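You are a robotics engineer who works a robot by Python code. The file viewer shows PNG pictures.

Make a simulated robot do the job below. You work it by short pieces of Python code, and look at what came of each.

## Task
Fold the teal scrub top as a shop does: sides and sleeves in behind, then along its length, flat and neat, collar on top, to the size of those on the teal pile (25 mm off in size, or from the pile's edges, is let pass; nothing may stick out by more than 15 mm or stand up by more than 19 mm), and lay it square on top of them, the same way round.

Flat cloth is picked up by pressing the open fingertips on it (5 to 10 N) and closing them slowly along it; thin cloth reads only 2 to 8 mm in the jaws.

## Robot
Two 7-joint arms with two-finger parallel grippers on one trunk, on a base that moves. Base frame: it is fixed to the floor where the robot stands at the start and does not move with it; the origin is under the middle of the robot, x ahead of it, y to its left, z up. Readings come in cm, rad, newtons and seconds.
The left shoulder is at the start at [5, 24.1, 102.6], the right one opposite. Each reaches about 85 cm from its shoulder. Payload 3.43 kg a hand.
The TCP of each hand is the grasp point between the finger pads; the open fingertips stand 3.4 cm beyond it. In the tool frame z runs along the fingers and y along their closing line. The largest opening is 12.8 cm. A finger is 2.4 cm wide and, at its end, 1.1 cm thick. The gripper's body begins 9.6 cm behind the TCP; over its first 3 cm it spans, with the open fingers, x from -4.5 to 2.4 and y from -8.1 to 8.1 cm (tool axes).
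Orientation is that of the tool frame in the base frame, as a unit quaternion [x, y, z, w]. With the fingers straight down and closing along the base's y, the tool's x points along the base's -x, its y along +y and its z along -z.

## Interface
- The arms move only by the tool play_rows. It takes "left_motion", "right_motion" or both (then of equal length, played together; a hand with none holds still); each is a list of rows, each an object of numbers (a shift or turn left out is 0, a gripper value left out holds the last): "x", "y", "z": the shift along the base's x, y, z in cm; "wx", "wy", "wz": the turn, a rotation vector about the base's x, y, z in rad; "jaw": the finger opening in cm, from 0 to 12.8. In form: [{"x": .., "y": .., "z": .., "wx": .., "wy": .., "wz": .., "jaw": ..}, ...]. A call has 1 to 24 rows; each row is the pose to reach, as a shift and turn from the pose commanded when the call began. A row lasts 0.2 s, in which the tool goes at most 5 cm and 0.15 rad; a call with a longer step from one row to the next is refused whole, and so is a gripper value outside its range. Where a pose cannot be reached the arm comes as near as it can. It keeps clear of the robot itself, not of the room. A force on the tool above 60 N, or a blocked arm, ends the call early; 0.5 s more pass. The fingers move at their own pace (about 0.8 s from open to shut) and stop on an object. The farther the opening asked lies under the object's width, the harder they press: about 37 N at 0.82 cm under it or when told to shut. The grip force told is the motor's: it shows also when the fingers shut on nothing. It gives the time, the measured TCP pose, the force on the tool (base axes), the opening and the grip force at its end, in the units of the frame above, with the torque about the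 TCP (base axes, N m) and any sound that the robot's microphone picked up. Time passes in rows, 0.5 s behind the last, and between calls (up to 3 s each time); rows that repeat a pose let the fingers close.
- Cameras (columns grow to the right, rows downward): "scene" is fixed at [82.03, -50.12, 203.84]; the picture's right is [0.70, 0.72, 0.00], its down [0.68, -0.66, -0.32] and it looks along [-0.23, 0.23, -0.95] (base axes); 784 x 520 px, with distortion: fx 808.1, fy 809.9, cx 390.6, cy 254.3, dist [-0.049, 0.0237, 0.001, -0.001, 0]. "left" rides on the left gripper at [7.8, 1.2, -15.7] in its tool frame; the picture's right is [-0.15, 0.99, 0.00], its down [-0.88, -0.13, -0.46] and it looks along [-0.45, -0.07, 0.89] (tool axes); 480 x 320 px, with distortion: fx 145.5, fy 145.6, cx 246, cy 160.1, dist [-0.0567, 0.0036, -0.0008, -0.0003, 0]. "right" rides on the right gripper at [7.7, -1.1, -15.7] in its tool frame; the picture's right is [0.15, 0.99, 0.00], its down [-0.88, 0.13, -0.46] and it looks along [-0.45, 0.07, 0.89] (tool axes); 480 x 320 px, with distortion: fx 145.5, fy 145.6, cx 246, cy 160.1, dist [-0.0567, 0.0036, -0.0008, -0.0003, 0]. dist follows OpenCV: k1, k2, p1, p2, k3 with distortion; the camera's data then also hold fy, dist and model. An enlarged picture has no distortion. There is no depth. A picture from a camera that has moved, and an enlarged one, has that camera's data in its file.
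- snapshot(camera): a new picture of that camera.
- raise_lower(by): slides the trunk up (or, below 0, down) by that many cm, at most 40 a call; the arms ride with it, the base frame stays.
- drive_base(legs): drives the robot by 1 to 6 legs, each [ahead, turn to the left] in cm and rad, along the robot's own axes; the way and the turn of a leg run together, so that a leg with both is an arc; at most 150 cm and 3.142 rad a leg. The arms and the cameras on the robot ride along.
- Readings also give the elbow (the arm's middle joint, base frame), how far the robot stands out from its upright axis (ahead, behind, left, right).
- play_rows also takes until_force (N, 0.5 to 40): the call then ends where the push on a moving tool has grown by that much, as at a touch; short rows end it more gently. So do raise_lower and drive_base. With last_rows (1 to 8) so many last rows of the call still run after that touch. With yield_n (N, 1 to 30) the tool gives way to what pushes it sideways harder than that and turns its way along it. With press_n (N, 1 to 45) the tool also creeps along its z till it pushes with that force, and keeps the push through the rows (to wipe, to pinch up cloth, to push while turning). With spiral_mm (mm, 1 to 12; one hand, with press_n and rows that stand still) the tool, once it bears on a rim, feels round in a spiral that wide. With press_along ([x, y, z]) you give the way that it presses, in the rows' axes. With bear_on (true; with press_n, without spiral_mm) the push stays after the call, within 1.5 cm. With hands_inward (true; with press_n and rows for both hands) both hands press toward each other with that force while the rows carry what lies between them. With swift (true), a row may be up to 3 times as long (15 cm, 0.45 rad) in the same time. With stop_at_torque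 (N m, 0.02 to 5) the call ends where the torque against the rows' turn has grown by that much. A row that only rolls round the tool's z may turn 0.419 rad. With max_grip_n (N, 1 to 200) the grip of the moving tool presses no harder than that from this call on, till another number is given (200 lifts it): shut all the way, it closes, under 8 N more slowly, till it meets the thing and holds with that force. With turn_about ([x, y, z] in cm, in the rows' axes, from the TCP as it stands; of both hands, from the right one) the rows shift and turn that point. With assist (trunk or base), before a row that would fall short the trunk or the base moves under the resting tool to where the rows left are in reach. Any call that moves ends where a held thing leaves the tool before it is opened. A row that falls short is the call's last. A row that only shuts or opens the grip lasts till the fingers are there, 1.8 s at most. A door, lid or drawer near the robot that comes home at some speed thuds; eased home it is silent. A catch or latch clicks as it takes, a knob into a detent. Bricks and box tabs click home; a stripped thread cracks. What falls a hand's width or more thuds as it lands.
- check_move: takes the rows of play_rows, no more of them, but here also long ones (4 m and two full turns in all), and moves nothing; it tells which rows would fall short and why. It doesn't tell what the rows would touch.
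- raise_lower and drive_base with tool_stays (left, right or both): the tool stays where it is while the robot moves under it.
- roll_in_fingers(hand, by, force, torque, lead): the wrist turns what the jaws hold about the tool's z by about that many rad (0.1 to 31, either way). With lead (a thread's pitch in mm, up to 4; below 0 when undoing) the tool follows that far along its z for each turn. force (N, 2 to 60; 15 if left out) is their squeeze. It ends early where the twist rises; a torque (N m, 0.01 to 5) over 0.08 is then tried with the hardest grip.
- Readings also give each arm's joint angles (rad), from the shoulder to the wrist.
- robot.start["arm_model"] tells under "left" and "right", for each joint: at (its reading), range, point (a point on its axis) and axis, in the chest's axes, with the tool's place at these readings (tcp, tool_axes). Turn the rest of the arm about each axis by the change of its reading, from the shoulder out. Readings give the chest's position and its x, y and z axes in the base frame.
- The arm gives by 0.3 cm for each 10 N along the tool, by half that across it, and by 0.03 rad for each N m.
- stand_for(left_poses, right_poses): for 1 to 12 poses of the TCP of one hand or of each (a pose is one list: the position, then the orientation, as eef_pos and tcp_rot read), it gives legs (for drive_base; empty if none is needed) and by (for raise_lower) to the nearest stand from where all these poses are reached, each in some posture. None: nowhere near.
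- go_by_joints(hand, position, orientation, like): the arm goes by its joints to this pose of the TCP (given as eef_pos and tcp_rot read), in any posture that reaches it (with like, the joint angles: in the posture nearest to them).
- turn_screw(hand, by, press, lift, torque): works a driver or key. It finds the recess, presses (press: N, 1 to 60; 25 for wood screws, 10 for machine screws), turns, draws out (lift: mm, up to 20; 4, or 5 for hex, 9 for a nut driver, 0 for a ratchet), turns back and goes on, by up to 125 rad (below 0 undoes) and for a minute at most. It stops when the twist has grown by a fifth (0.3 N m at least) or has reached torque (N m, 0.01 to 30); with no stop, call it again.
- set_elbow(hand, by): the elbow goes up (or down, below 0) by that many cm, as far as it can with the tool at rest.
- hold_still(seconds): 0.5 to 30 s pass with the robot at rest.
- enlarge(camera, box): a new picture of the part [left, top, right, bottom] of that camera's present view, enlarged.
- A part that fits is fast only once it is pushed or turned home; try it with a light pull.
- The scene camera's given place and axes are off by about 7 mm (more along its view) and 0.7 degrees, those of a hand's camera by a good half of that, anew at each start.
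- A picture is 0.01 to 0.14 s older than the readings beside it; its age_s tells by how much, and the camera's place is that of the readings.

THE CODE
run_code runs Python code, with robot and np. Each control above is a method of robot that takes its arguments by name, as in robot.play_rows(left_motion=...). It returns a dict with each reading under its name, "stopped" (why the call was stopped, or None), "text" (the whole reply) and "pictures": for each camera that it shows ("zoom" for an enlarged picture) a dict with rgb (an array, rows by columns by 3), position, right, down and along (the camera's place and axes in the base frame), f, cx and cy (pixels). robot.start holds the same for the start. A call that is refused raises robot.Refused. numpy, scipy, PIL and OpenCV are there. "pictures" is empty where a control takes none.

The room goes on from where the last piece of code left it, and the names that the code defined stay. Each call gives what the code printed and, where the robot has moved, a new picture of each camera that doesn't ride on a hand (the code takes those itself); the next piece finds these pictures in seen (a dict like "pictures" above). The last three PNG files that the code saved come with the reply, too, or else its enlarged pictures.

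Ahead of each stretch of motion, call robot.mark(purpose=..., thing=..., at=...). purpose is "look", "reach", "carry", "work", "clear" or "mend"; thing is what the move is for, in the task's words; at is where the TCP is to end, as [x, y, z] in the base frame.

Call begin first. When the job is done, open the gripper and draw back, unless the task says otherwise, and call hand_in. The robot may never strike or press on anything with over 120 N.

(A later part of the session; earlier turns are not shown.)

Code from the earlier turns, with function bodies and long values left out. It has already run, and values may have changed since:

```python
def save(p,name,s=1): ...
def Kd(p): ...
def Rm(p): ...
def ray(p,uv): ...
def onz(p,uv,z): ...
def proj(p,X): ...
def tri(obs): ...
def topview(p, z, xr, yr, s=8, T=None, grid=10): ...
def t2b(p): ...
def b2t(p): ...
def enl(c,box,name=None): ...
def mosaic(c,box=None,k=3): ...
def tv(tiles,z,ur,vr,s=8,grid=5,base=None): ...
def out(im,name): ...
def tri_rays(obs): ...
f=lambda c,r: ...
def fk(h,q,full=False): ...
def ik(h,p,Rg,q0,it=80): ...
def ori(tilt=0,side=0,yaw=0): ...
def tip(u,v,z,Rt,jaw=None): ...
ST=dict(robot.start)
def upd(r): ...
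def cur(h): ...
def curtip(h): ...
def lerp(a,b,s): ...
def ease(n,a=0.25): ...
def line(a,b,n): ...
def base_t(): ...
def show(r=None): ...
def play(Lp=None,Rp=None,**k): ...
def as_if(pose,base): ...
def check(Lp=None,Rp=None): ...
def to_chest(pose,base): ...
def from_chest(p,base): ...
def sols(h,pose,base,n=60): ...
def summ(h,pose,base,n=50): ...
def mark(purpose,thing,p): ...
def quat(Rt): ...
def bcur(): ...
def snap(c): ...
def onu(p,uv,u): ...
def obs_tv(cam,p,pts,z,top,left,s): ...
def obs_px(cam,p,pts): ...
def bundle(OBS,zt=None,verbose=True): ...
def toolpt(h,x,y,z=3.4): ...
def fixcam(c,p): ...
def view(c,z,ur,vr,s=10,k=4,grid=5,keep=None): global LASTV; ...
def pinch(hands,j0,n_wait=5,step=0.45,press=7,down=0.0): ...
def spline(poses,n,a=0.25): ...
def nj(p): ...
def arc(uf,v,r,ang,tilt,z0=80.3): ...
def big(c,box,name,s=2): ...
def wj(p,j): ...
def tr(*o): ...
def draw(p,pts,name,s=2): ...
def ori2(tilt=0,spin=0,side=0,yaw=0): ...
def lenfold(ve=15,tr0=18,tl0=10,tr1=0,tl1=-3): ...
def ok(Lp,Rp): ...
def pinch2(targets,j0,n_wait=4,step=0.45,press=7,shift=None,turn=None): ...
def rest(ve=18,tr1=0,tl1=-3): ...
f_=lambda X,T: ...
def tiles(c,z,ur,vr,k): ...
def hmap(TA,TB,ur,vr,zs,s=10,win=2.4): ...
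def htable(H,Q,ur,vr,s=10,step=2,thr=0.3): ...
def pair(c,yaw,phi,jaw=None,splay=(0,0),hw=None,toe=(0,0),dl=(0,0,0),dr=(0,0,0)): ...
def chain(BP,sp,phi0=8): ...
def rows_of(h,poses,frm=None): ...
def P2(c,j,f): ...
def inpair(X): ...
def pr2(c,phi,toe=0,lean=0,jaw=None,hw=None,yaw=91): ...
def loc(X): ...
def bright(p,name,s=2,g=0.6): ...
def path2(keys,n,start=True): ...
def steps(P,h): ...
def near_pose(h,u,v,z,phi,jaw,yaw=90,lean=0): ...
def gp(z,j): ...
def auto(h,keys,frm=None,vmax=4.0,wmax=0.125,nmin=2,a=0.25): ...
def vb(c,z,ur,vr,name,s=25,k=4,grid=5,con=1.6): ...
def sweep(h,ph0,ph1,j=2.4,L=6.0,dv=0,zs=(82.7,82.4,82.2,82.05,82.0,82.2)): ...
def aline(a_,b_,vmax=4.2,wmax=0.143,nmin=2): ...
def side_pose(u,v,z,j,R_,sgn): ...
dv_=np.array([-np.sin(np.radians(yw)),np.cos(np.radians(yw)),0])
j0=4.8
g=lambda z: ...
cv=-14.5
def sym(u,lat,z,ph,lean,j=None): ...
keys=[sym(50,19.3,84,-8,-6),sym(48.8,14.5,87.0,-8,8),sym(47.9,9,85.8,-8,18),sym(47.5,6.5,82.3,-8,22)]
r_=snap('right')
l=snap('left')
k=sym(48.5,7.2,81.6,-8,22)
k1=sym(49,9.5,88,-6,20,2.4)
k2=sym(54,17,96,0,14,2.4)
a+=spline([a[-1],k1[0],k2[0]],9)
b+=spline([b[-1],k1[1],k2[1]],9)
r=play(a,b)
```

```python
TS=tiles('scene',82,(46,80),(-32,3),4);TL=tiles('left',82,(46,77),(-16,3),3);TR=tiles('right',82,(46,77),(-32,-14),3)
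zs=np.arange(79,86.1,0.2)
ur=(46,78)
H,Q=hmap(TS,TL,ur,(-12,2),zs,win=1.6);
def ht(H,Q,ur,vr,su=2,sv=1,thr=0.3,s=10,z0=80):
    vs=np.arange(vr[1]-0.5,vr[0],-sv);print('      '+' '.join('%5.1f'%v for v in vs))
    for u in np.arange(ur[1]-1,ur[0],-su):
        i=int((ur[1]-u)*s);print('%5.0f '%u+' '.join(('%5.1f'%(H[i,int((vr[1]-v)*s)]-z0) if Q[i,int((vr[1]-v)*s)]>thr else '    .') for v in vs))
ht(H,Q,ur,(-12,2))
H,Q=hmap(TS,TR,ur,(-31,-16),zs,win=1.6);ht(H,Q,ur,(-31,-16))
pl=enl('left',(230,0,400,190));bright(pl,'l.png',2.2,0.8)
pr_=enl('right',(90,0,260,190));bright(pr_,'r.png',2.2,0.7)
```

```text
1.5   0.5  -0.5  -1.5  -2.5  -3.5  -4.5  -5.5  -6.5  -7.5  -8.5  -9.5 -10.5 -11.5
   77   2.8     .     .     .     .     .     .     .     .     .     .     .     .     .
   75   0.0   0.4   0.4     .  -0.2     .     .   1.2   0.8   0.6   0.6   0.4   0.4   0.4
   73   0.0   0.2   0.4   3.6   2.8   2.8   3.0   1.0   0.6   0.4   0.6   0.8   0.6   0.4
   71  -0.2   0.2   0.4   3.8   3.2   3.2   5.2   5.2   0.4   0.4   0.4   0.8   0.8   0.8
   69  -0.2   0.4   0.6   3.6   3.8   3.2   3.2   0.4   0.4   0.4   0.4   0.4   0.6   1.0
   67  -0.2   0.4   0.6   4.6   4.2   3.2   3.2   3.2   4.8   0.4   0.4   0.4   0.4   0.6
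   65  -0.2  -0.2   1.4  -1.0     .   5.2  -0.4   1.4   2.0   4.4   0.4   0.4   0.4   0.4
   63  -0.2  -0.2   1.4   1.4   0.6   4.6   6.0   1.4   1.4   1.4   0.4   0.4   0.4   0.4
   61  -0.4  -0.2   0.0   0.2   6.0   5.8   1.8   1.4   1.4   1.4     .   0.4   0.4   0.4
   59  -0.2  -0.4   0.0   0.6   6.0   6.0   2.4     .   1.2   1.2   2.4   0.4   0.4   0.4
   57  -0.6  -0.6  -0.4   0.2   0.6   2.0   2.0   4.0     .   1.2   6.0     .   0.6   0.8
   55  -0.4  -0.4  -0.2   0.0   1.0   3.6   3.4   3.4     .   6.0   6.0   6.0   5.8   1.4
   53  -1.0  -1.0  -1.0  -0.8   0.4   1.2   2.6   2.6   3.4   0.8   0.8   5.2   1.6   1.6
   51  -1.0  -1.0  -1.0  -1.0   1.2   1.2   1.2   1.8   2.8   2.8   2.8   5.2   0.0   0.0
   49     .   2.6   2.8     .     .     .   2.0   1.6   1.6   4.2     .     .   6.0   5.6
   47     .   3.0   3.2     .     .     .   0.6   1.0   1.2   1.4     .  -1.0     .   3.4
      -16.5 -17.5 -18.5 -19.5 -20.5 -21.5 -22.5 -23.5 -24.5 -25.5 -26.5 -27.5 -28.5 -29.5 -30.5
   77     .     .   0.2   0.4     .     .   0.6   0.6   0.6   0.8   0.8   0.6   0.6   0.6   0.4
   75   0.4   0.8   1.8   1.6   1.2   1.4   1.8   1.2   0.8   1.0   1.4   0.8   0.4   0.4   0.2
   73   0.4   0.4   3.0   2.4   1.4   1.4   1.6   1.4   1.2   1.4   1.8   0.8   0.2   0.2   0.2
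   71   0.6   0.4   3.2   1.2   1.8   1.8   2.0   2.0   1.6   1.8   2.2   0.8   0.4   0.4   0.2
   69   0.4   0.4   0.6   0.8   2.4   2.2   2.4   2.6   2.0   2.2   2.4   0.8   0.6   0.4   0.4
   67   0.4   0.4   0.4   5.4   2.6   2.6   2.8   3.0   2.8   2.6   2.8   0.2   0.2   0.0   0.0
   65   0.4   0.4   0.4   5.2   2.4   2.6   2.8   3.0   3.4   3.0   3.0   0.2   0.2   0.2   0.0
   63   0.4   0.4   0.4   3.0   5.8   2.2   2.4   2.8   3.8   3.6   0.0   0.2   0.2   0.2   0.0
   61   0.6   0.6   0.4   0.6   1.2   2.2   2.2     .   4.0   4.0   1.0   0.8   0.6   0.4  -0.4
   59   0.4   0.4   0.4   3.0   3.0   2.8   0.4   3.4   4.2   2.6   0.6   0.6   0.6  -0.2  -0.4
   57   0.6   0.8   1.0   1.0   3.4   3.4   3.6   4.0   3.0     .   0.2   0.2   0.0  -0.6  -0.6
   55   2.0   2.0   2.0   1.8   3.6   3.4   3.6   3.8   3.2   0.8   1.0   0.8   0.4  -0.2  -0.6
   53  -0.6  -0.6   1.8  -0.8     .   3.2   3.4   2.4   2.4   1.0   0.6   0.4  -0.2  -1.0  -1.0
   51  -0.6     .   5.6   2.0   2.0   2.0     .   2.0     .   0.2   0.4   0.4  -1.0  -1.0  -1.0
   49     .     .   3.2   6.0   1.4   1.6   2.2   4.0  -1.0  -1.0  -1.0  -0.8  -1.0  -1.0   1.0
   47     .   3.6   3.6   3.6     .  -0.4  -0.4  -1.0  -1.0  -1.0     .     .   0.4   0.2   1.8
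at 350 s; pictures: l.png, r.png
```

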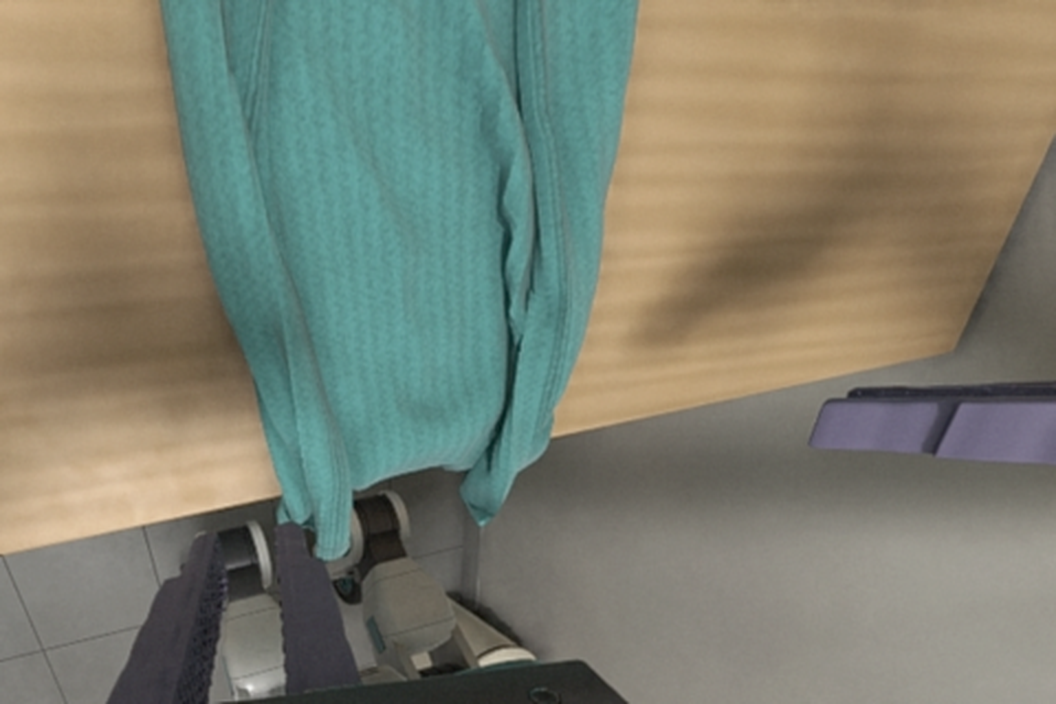

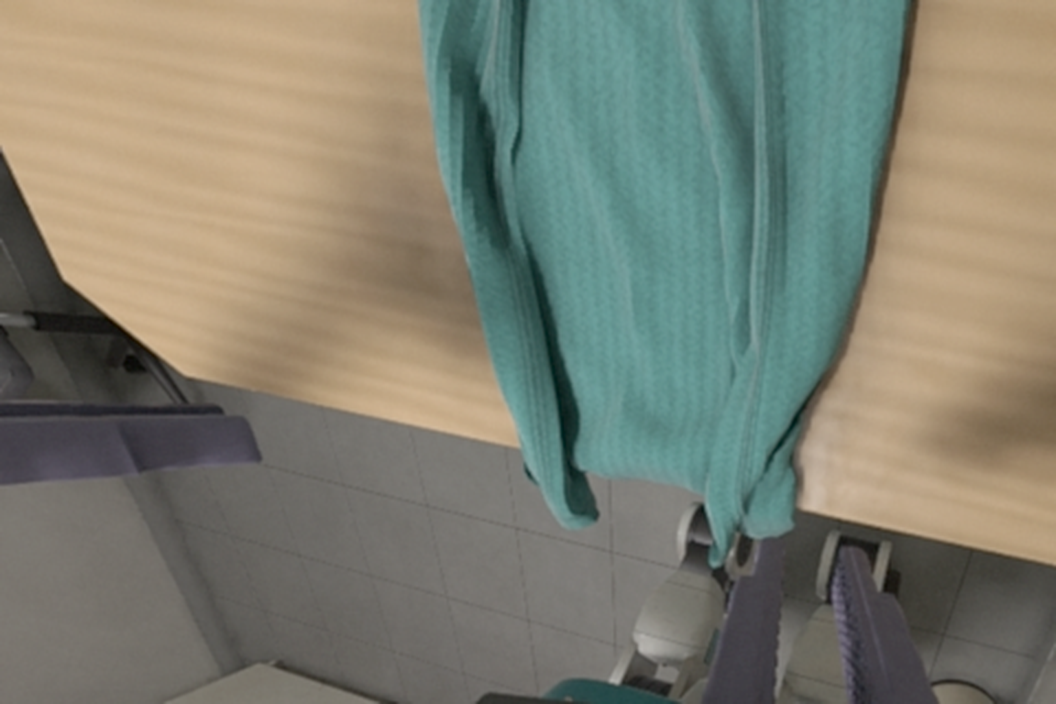

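```python
mark('mend','teal scrub top',(96,cv,90))
r=upd(robot.drive_base(legs=[[11,0]]))
def symj(u,lat,z,ph,lean,j,c=None,yaw=0):
    c=cv if c is None else c
    return tip(u,c+lat,z,ori2(ph,180,-lean,yaw),j),tip(u,c-lat,z,ori2(ph,180,lean,-yaw),j)
k1=symj(80,14,95,20,8,1);k2=symj(95,11.3,88,38,0,0.3,c=-15)
a=spline([cur('left'),k1[0],k2[0]],14);b=spline([cur('right'),k1[1],k2[1]],14)
print(steps(a,'left'),steps(b,'right'),ok(a,b))
r=play(a,b);show(r)
vb('left',81.2,(84,120),(-32,4),'l.png',s=24,con=1.8)
vb('right',81.2,(84,120),(-34,2),'r.png',s=24,con=1.8)
```

```text
(np.float64(3.16), np.float64(0.071)) (np.float64(3.12), np.float64(0.07)) ok
stopped: None
left tip [94.8  -3.76 88.1 ] dir [ 0.62 -0.   -0.79] jaw 0.43 grip 0.1 F [ 0.2  0.7 -0.3] elb [ 61.  21. 111.] q [ 1.77  0.51 -1.74  1.54  1.14 -1.18 -1.98]
right tip [ 94.84 -26.28  88.06] dir [ 0.62  0.   -0.79] jaw 0.39 grip 0.0 F [-1.8 -1.2  0. ] elb [ 61. -50. 116.] q [ 1.94  0.36 -2.    1.5   1.29 -1.04 -1.87]
base [ 28.16 -16.86   0.29] chest z 105.91 t 354.0
at 354 s; pictures: scene, l.png, r.png
```

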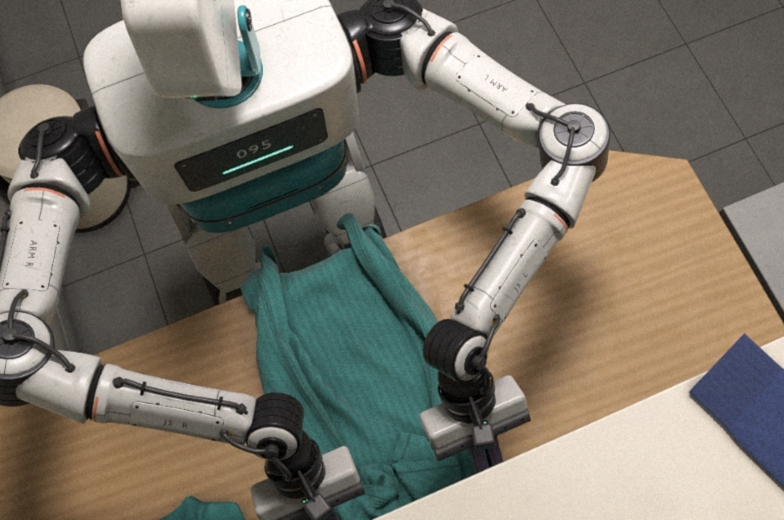

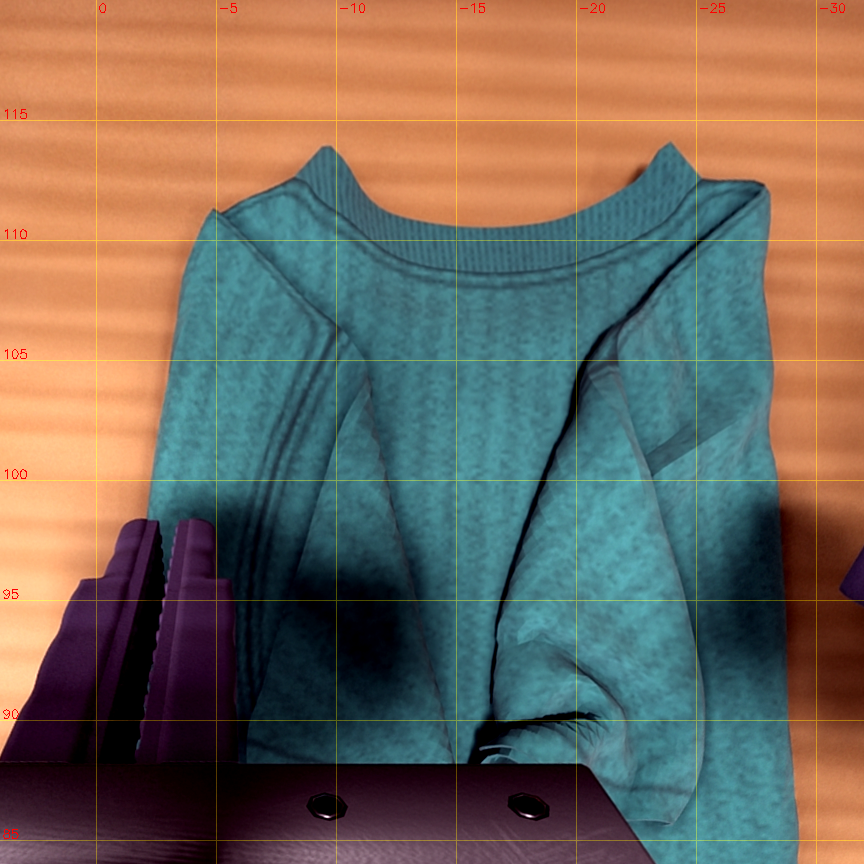

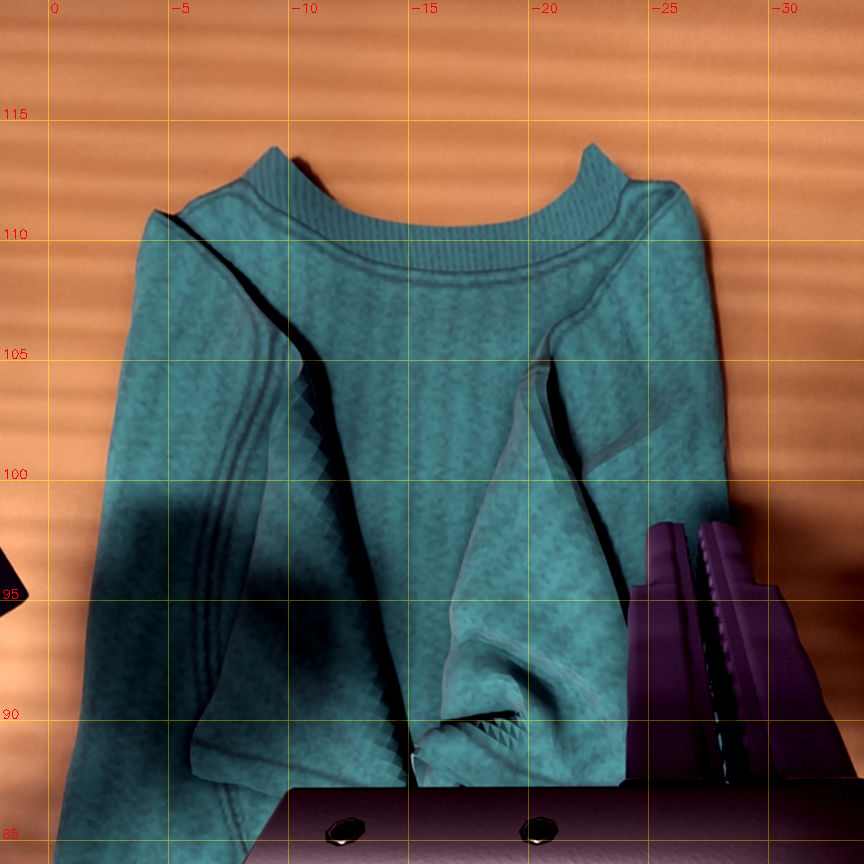

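```python
ur,vr=(86,114),(-30,0)
TL=tiles('left',82,ur,vr,3);TR=tiles('right',82,ur,vr,3)
H,Q=hmap(TL,TR,ur,vr,np.arange(80,85.1,0.1),win=1.6);ht(H,Q,ur,vr,sv=1.5)
print(ok([symj(110.5,11,81,45,0,0.3,c=-15.5)[0]],[symj(110.5,11,81,45,0,0.3,c=-15.5)[1]]))
print(ok([symj(108.5,11,81,45,0,0.3,c=-15.5)[0]],[symj(108.5,11,81,45,0,0.3,c=-15.5)[1]]))
```

```text
-0.5  -2.0  -3.5  -5.0  -6.5  -8.0  -9.5 -11.0 -12.5 -14.0 -15.5 -17.0 -18.5 -20.0 -21.5 -23.0 -24.5 -26.0 -27.5 -29.0
  113   0.5   0.8   1.2   2.0   1.4   1.5   3.8   0.4   0.3   0.3   0.3   0.3   0.4   1.3   2.7   2.8   2.8   2.9   2.4   1.6
  111   0.0   1.2   1.8   3.7   1.4   1.6   1.5     .   0.5   0.4   0.4   0.4   0.4   0.6   0.8   2.6   2.6   3.2   3.1   2.0
  109   0.8   1.2   1.3   1.5   1.3   1.2   1.1   0.8   0.5   0.3   0.3   0.3   0.4   0.5   0.7     .   2.8     .   1.7   1.5
  107   0.3   0.9   0.9   1.4   1.2   1.4   1.5   1.7   0.7   0.6   0.6   0.5   0.6     .   1.9   1.8   1.8   1.7   1.3   1.2
  105   0.6   1.1   1.2   1.3   1.1   1.2     .   1.8   1.6   0.6   0.6   0.7   0.6   0.0   0.0   1.6   1.3   1.4   1.2   1.2
  103   0.6   1.2   1.3   1.3   0.9   0.9   1.0   1.3   1.3   0.5   0.6   0.6   2.2     .     .     .   1.4   2.0     .   0.9
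  101   0.7   1.0   1.3   1.2   0.9   0.9   3.6   1.3   1.4   0.7   0.5   0.5   1.7     .   2.9     .   2.2   1.9     .   1.0
   99   1.5   2.4   1.6   0.9   0.9   1.7   1.7   1.3   1.3   1.2   0.7   1.9   1.8   2.9   2.8   2.7     .   1.5   1.4   1.1
   97   1.4   1.5   1.5   2.8   0.9   1.4   1.4   2.2   1.3   1.4   0.8   1.7   1.8   2.6   2.5   2.3   2.2     .     .   2.7
   95   1.3   1.6   1.7   0.8   0.8   1.1   1.5   2.1   1.4   1.3     .   1.7   2.5   2.3   2.3   2.3   2.2     .   3.2     .
   93   1.0   1.0     .   1.6   0.8   1.0   1.5   2.0   2.3   1.2     .   1.5   2.3   2.2   2.3   2.2   2.0     .   2.7     .
   91   0.7   0.8   3.6     .   1.3   1.2   1.5   1.9   2.3   1.1   3.9   2.7   2.8   2.6   2.4   2.6   2.6     .   0.9   0.9
   89   0.5   0.7   3.6   1.3   1.5     .   0.0   1.7     .     .     .   3.3   3.5   3.0   2.5   2.7   2.7     .   0.9   1.3
   87     .     .   0.0   1.1     .     .     .     .     .     .     .     .     .     .   4.6   2.6   2.6     .     .     .
ok
ok
at 354 s; pictures: scene, 1170_zoom.png, 1171_zoom.png, 1172_zoom.png
```

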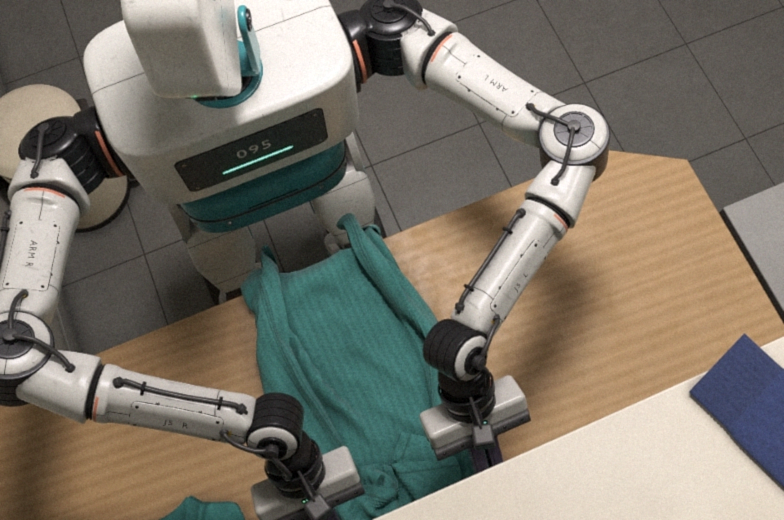

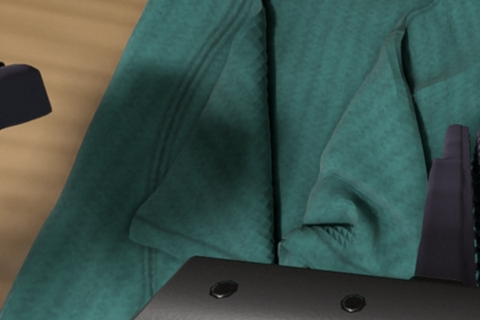

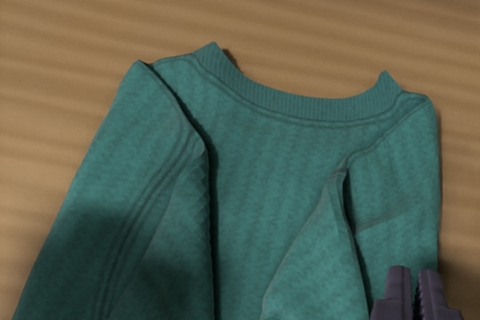

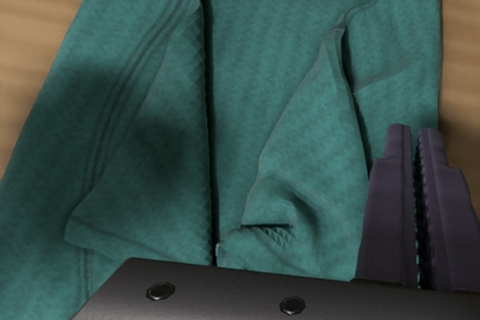

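```python
c0=-15.4
k=symj(100.2,10.7,82.6,45,0,0.3,c=c0)
a=line(nj(cur('left')),nj(k[0]),4);b=line(nj(cur('right')),nj(k[1]),4)
mark('mend','teal scrub top',(108,c0,84))
r=play(a,b)
k0=symj(100.2,10.7,81.6,45,0,None,c=c0);k1=symj(110.6,11.1,81.6,45,0,None,c=c0)
a=[lerp(nj(cur('left')),k0[0],0.5)]+[k0[0]]*4+line(k0[0],k1[0],14)
b=[lerp(nj(cur('right')),k0[1],0.5)]+[k0[1]]*4+line(k0[1],k1[1],14)
r=play(a,b,press_n=5,press_along=[0,0,-1]);show(r)
vb('scene',81,(44,92),(-36,8),'s.png',s=20,k=4,con=1.7)
vb('left',81.2,(100,128),(-32,4),'l.png',s=24,con=1.8)
r_=snap('right');bright(r_,'r.png',2,0.7)
```

```text
stopped: None
left tip [110.56  -4.35  81.22] dir [ 0.71 -0.   -0.7 ] jaw 0.2 grip 0.0 F [-2.1 -0.8  4.9] elb [ 64.   8. 104.] q [ 1.5   0.07 -1.69  0.55  1.16 -0.77 -2.45]
right tip [110.5  -26.48  81.21] dir [ 0.71  0.   -0.71] jaw 0.29 grip 0.1 F [-3.   0.   3.8] elb [ 64. -38. 104.] q [ 1.54 -0.04 -1.9   0.44  1.38 -0.74 -2.44]
base [ 28.16 -16.86   0.29] chest z 105.92 t 359.5
at 360 s; pictures: scene, s.png, l.png, r.png
```

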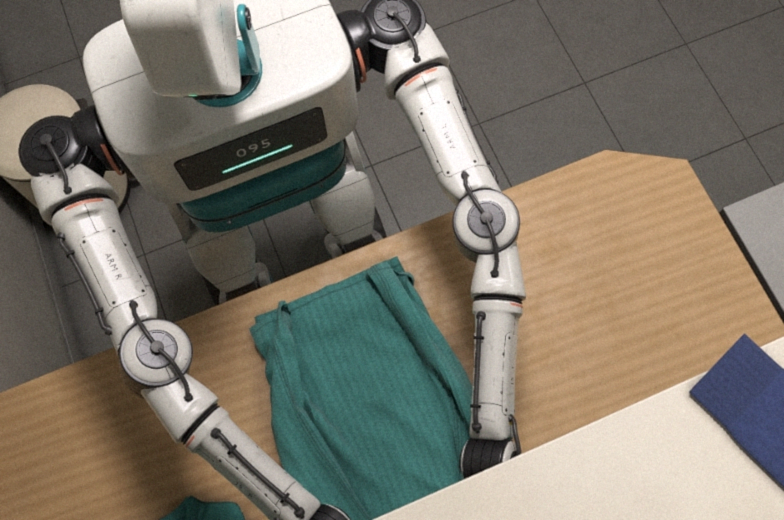

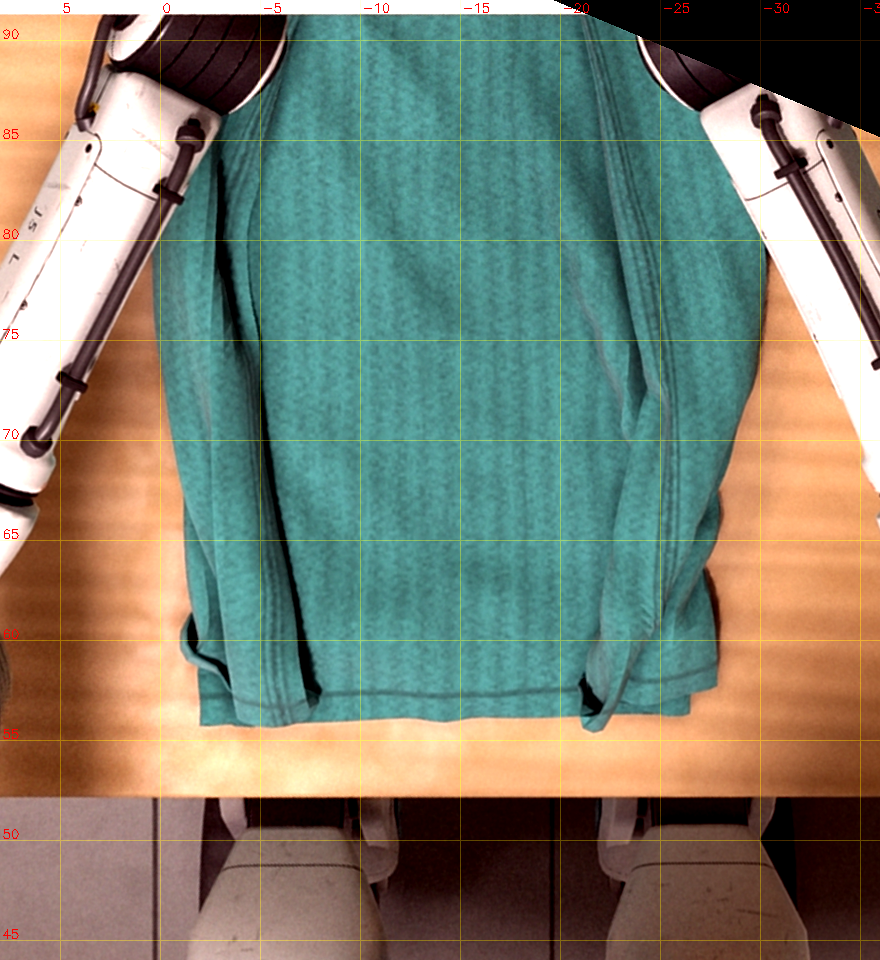

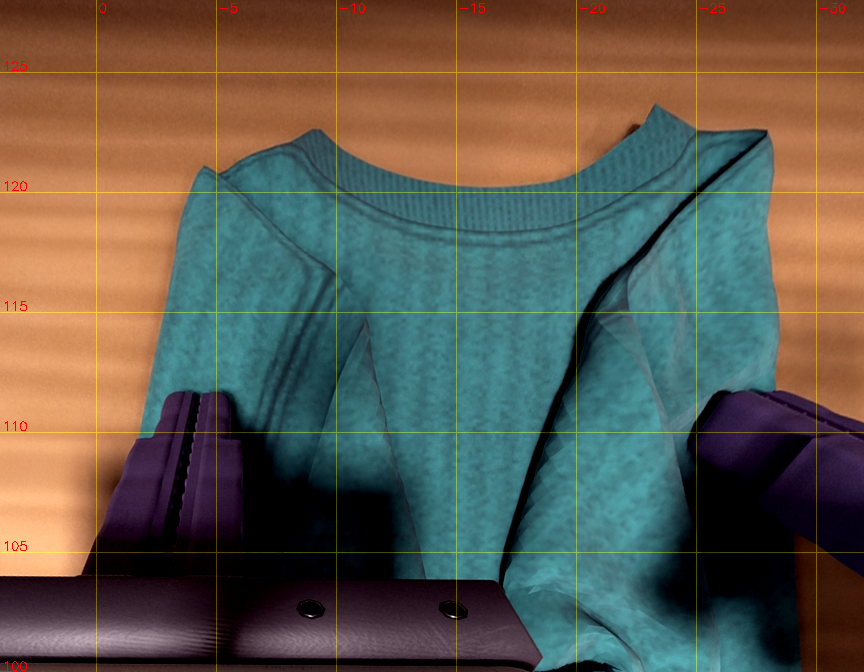

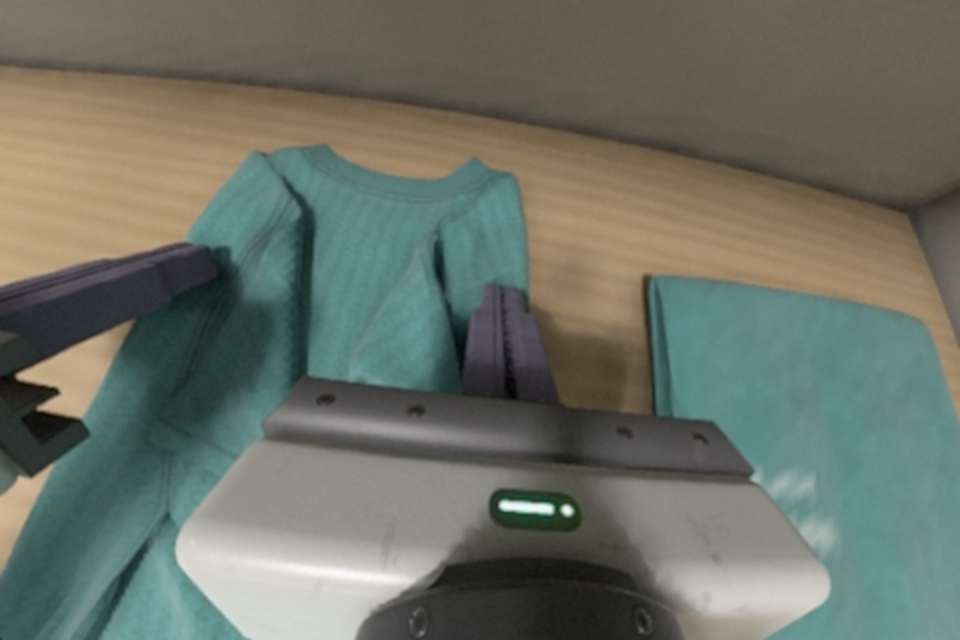

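```python
k1=symj(109,11.2,86,44,0,None,c=c0);k2=symj(90,11,92,15,4,None,c=c0)
a,b=path2([k1,k2],13)
print(steps(a,'left'),steps(b,'right'),ok(a,b))
mark('mend','teal scrub top',(89,c0,95))
r=play(a,b);show(r)
ur,vr=(84,116),(-31,1)
TL=tiles('left',82,ur,vr,3);TR=tiles('right',82,ur,vr,3)
H,Q=hmap(TL,TR,ur,vr,np.arange(80,85.1,0.1),win=1.6);ht(H,Q,ur,vr,sv=1.5)
vb('right',82,(88,108),(-28,-8),'r.png',s=45,con=2,grid=2)
vb('left',82,(88,108),(-28,-8),'l.png',s=45,con=2,grid=2)
vb('scene',81,(50,92),(-34,4),'s.png',s=22,k=4,con=1.7)
```

```text
(np.float64(4.55), np.float64(0.128)) (np.float64(4.56), np.float64(0.128)) ok
stopped: None
left tip [89.98 -4.34 91.58] dir [ 0.26 -0.06 -0.96] jaw 0.24 grip 0.0 F [ 1.6 -0.5 -0.9] elb [ 62.  18. 112.] q [ 1.78  0.4  -1.54  1.22  1.57 -1.52 -2.31]
right tip [ 89.98 -26.46  91.61] dir [ 0.26  0.07 -0.96] jaw 0.29 grip 0.0 F [-0.9 -0.1  0.4] elb [ 61. -49. 116.] q [ 1.92  0.33 -1.77  1.19  1.75 -1.39 -2.29]
base [ 28.16 -16.86   0.29] chest z 105.86 t 362.6
        0.5  -1.0  -2.5  -4.0  -5.5  -7.0  -8.5 -10.0 -11.5 -13.0 -14.5 -16.0 -17.5 -19.0 -20.5 -22.0 -23.5 -25.0 -26.5 -28.0 -29.5
  115   0.7   0.9   1.1   1.3   1.2   1.1   1.2   1.8   5.0   0.7   0.6   0.7   0.7   0.0   0.0   0.0   0.0     .     .     .     .
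  113   0.7   0.8   1.2   1.4   0.9   0.9   0.9   4.1   1.3     .   0.5   0.6   0.6   2.3     .     .     .   1.3     .   0.8   0.7
  111   1.1   0.4     .   1.1   0.8   0.9     .   2.4   1.3   1.3   0.5   0.5   4.0   1.8     .   2.8     .   1.8   1.1   0.9   0.9
  109   1.7   0.6     .   1.0   0.8   0.9   3.9   2.1   1.3   1.3   0.7   0.6   1.9   1.9   2.9   2.7   2.5   4.2   1.0   1.0   0.9
  107   0.4   0.6   0.9   1.1   0.8   0.8   1.6   2.1   1.3   1.3   1.3   0.7   1.7   1.9   2.5   2.3   2.2   2.1   1.1     .   0.7
  105   0.9   0.9   1.1   1.1   0.8   0.9   1.3   1.8   2.2   1.2   1.1     .   1.7   2.5   2.3   2.3   2.1   2.0   1.2   0.9   0.8
  103   0.9   1.0     .   1.2   0.8   0.9   1.3   1.6   2.1   1.2   1.3     .   1.4   2.3   2.3   2.3   2.1   2.0     .   1.3   1.2
  101   0.4   0.5   1.8   1.4   1.1   1.2   1.4   1.6   2.0   1.4   1.4   4.5   2.6   2.7   2.6   2.4   2.1   2.0   1.9   1.7   1.5
   99   0.4   0.5   1.7   1.4   1.6   1.7   1.6   1.5   1.6   2.0   1.3   3.9   3.3   3.5   2.5   2.4   1.9   1.8   1.8   1.5   1.4
   97   2.5   1.2   1.6   1.4   1.4   0.9   0.9   1.2   1.4   1.7   1.6   1.6   3.0   3.0   2.1   1.8   1.8   1.7   1.6   1.5   1.4
   95   1.4   1.5   1.6   1.4   1.2   1.0   1.0   1.0   1.0   1.0   1.6   1.5   1.5   2.4   1.7   1.3   1.0   1.1   1.4   1.6   1.3
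   93   1.5   1.6   1.6   1.3   1.3   1.3   1.3   1.0   1.1   1.3   1.2   0.5   0.5   0.5   1.5   1.4   1.1   1.0   1.2   4.9   1.1
   91   0.6     .     .     .     .   1.3   1.3   0.9   1.2   1.5   0.5   0.6   0.6   0.5   1.6   2.8   1.1     .     .   4.9   4.8
   89   1.1   3.0   1.7   1.6   4.4   0.0   0.4   0.6   0.9   0.7   0.5   0.6   0.8   0.6   1.5   0.3     .     .   2.1   0.4   4.6
   87   0.0     .   2.9   1.9   1.9   1.9   2.0   0.5   0.7   0.9   0.6   0.6   0.9   0.9   3.6   5.0   5.0     .   4.7   0.8     .
   85   2.8     .   1.2   1.2   2.6   2.7   2.5   0.6   0.5   0.7   0.7   0.5   0.7   1.3   1.0   1.2   4.0     .   0.8   1.0     .
at 363 s; pictures: scene, r.png, l.png, s.png
```

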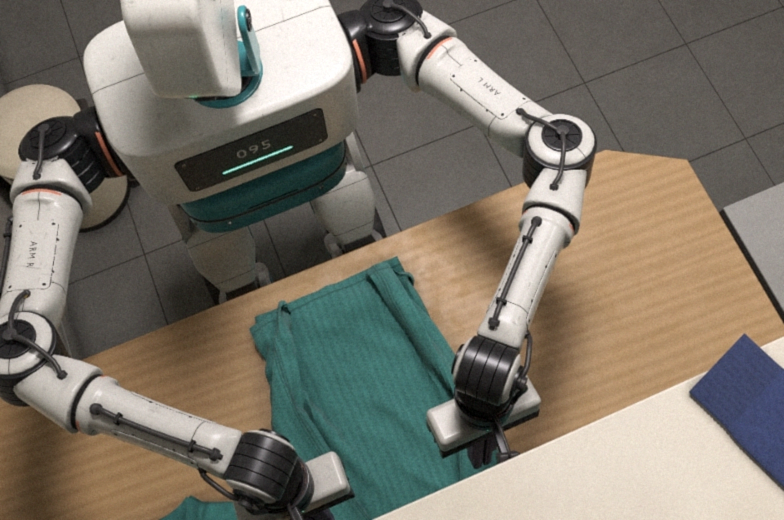

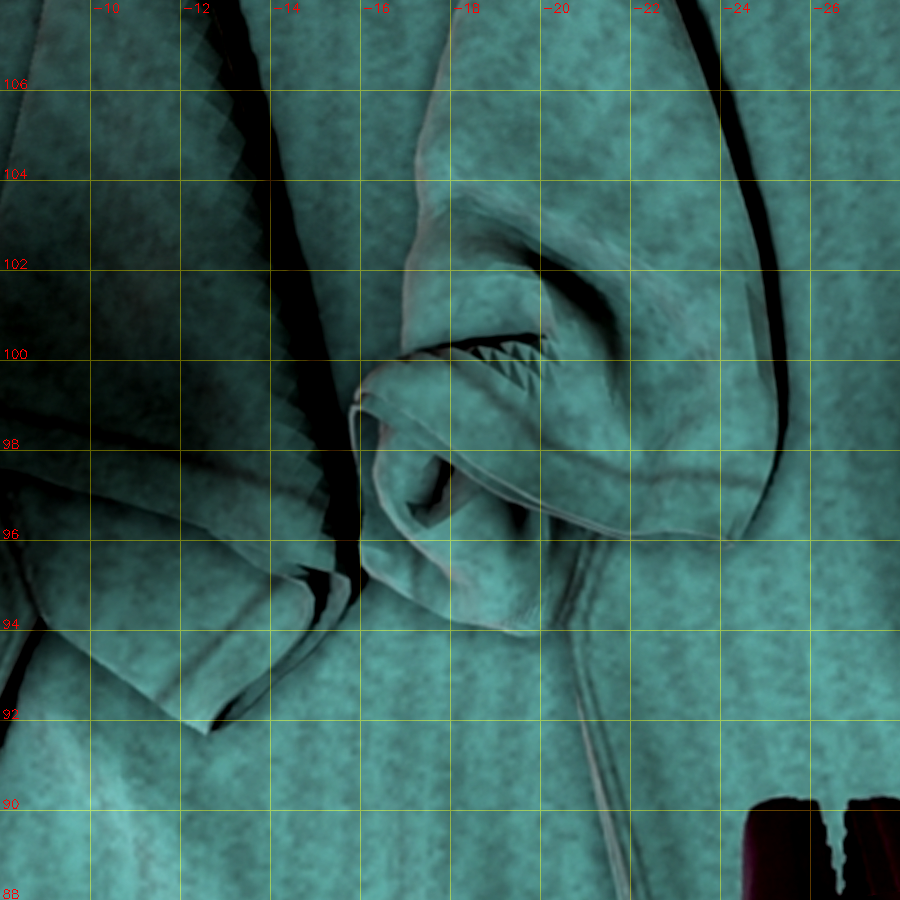

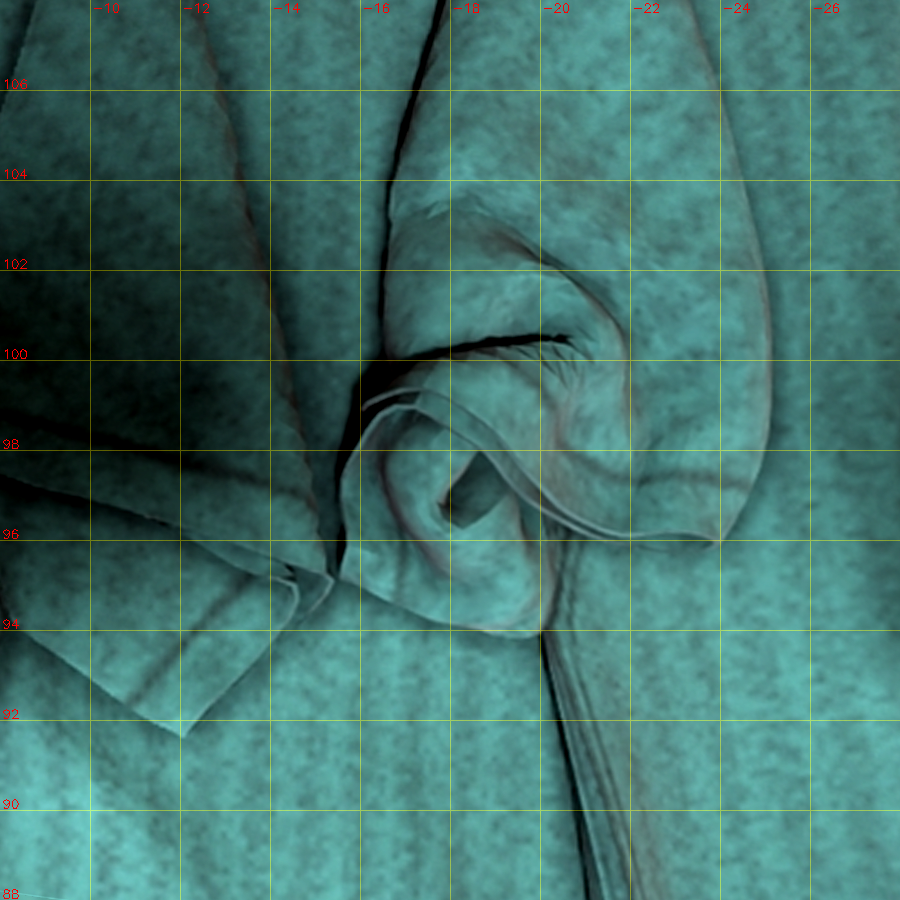

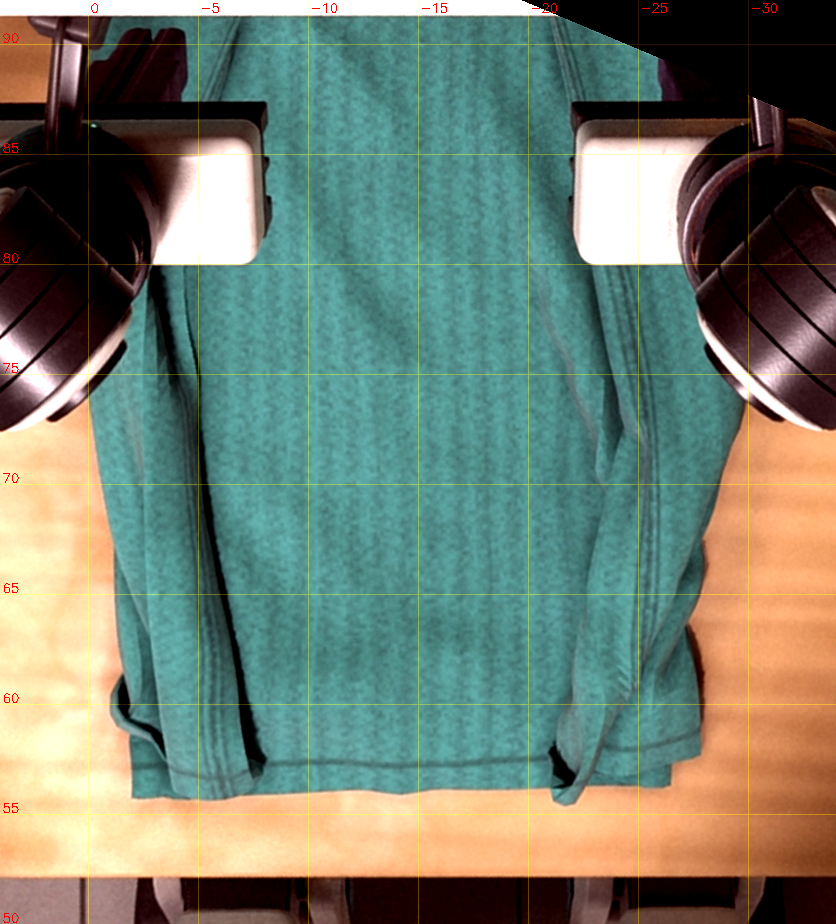

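```python
def lowz(R_,j=0):  # how far the lowest fingertip corner lies under the tip point
    return abs(R_[2,0])*1.2+abs(R_[2,1])*(j/2+1.1)
def st(u,v,zl,ph,j,lean=0,yaw=0):
    R_=ori2(ph,180,lean,yaw);return tip(u,v,zl+lowz(R_,j),R_,j)
b=spline([cur('right'),st(105,-21,86,38,2.6),st(111,-20.3,82.1,42,2.6)],11)
b+=line(b[-1],st(93,-18.9,81.5,30,2.6),13)
b=[(p[0],p[1],p[2]) for p in b]
a=line(cur('left'),tip(86,1,92,ori2(8,180,-10,45),4.5),24)
print(steps(a,'left'),steps(b,'right'),ok(a,b))
assert ok(a,b)=='ok'
mark('mend','teal scrub top',(91.5,-19,85))
r=play(a,b)
def cw(u,lat,z,lean,j,c=None,ph=0):
    c=cv if c is None else c
    return pair((u,c,z),90,ph,j,splay=(lean,lean),hw=lat)
print(cw(83,10,85,12,4)[0][1][:,2],cw(83,10,85,12,4)[1][1][:,2])
show(r)
```

```text
(np.float64(0.36), np.float64(0.043)) (np.float64(3.99), np.float64(0.112)) r:row 8, 9, 10, 11, 12, 13, 14 (row 8: the arm is stretched; short by 1.5
Traceback (most recent call last):
  File "code152", line 10, in <module>
    assert ok(a,b)=='ok'
           ^^^^^^^^^^^^^
AssertionError
at 363 s; pictures: scene
```

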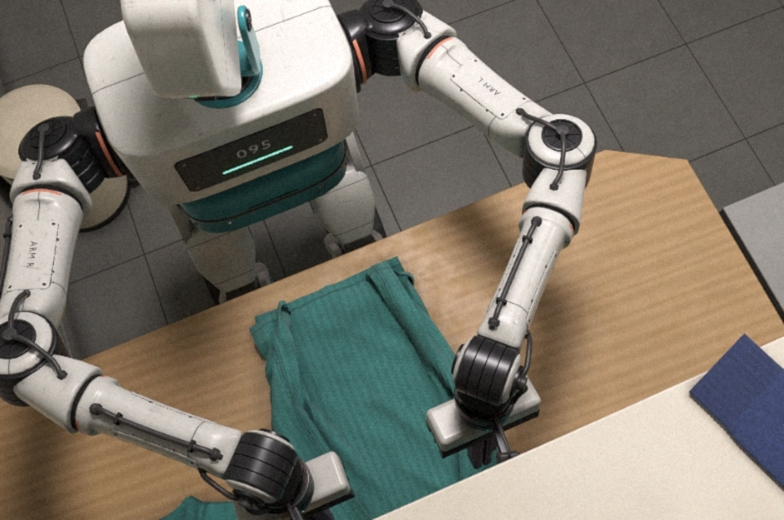

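```python
b=spline([cur('right'),st(103,-21.5,86,42,2.6,lean=5),st(108.5,-20.3,82.0,48,2.6,lean=4)],12)
b+=line(b[-1],st(93,-18.9,81.5,34,2.6,lean=2),12)
a=line(cur('left'),tip(86,1,92,ori2(8,180,-10,45),4.5),24)
print(steps(a,'left'),steps(b,'right'),ok(a,b))
assert ok(a,b)=='ok'
mark('mend','teal scrub top',(91.5,-19,85))
r=play(a,b)
def cw(u,lat,z,lean,j,c=None,ph=0):
    c=cv if c is None else c
    return pair((u,c,z),90,ph,j,splay=(lean,lean),hw=lat)
print(cw(83,10,85,12,4)[0][1][:,2],cw(83,10,85,12,4)[1][1][:,2])
show(r)
r_=snap('right');bright(r_,'r.png',2,0.7)
```

```text
(np.float64(0.36), np.float64(0.043)) (np.float64(3.21), np.float64(0.116)) ok
[ 2.77555756e-17  2.07911691e-01 -9.78147601e-01] [ 2.77555756e-17  2.07911691e-01 -9.78147601e-01]
stopped: None
left tip [86.05  0.97 91.96] dir [ 0.22 -0.02 -0.98] jaw 4.58 grip 0.1 F [ 1.1 -0.3 -0.7] elb [ 59.  22. 113.] q [ 1.82  0.57 -1.57  1.41  1.61 -1.58 -1.51]
right tip [ 93.05 -18.88  82.27] dir [ 0.56  0.03 -0.83] jaw 2.59 grip 0.0 F [ 1.4 -1.5  1.5] elb [ 63. -45. 112.] q [ 1.8   0.19 -1.95  1.38  1.27 -1.06 -1.78]
base [ 28.16 -16.86   0.29] chest z 105.92 t 367.9
at 368 s; pictures: scene, r.png
```

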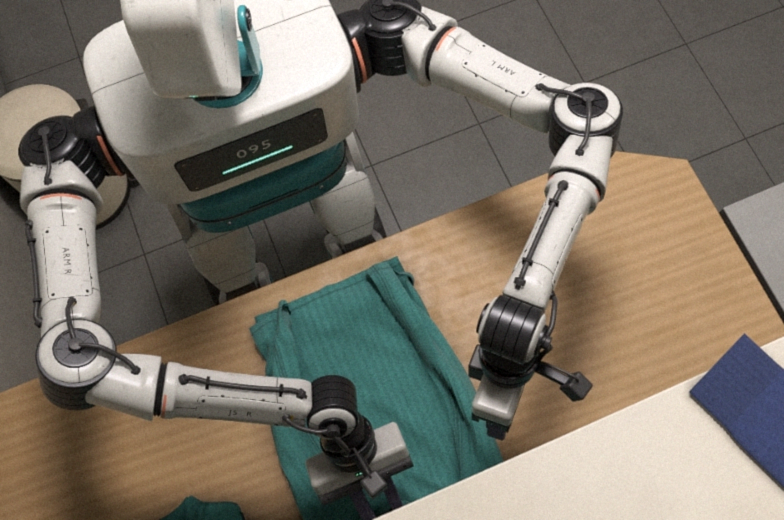

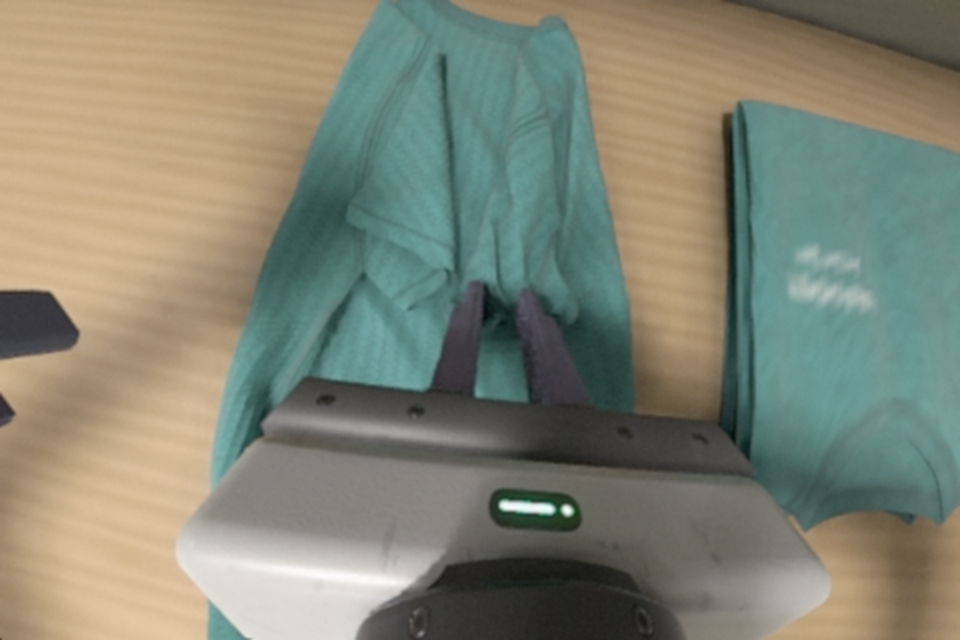

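```python
def cw(u,vl,vr_,z,lean,j,ph=0):
    return tip(u,vl,z,ori2(-lean,-180,-ph,90),j),tip(u,vr_,z,ori2(lean,0,-ph,90),j)
k=cw(83,-3,-25,91,8,4.5,ph=5)
print(k[0][1][:,2],k[1][1][:,2])
b=[tip(93,-19,84.5,cur('right')[1],2.8)]
b+=aline(b[0],k[1]);a=line(cur('left'),k[0],len(b))
print(len(b),steps(a,'left'),steps(b,'right'),ok(a,b))
mark('mend','teal scrub top',(83,-25,94))
r=play(a,b);show(r)
vb('right',81.5,(70,126),(-34,-6),'r.png',s=17,con=1.8)
vb('left',81.5,(70,126),(-22,4),'l.png',s=17,con=1.8)
```

```text
[ 0.08630755 -0.1391731  -0.9864998 ] [ 0.08630755  0.1391731  -0.9864998 ]
15 (np.float64(0.4), np.float64(0.071)) (np.float64(2.23), np.float64(0.139)) ok
stopped: None
left tip [83.05 -2.95 91.03] dir [ 0.09 -0.14 -0.99] jaw 4.58 grip 0.0 F [ 0.6 -0.3  0. ] elb [ 60.  22. 112.] q [ 1.79  0.55 -1.53  1.4   1.75 -1.58 -0.71]
right tip [ 83.   -24.98  90.98] dir [ 0.08  0.15 -0.99] jaw 4.39 grip 0.1 F [-0.7 -0.7  0.2] elb [ 61. -51. 115.] q [ 1.9   0.41 -1.72  1.33  1.89 -1.46 -0.67]
base [ 28.16 -16.86   0.29] chest z 105.94 t 371.5
at 371 s; pictures: scene, r.png, l.png
```

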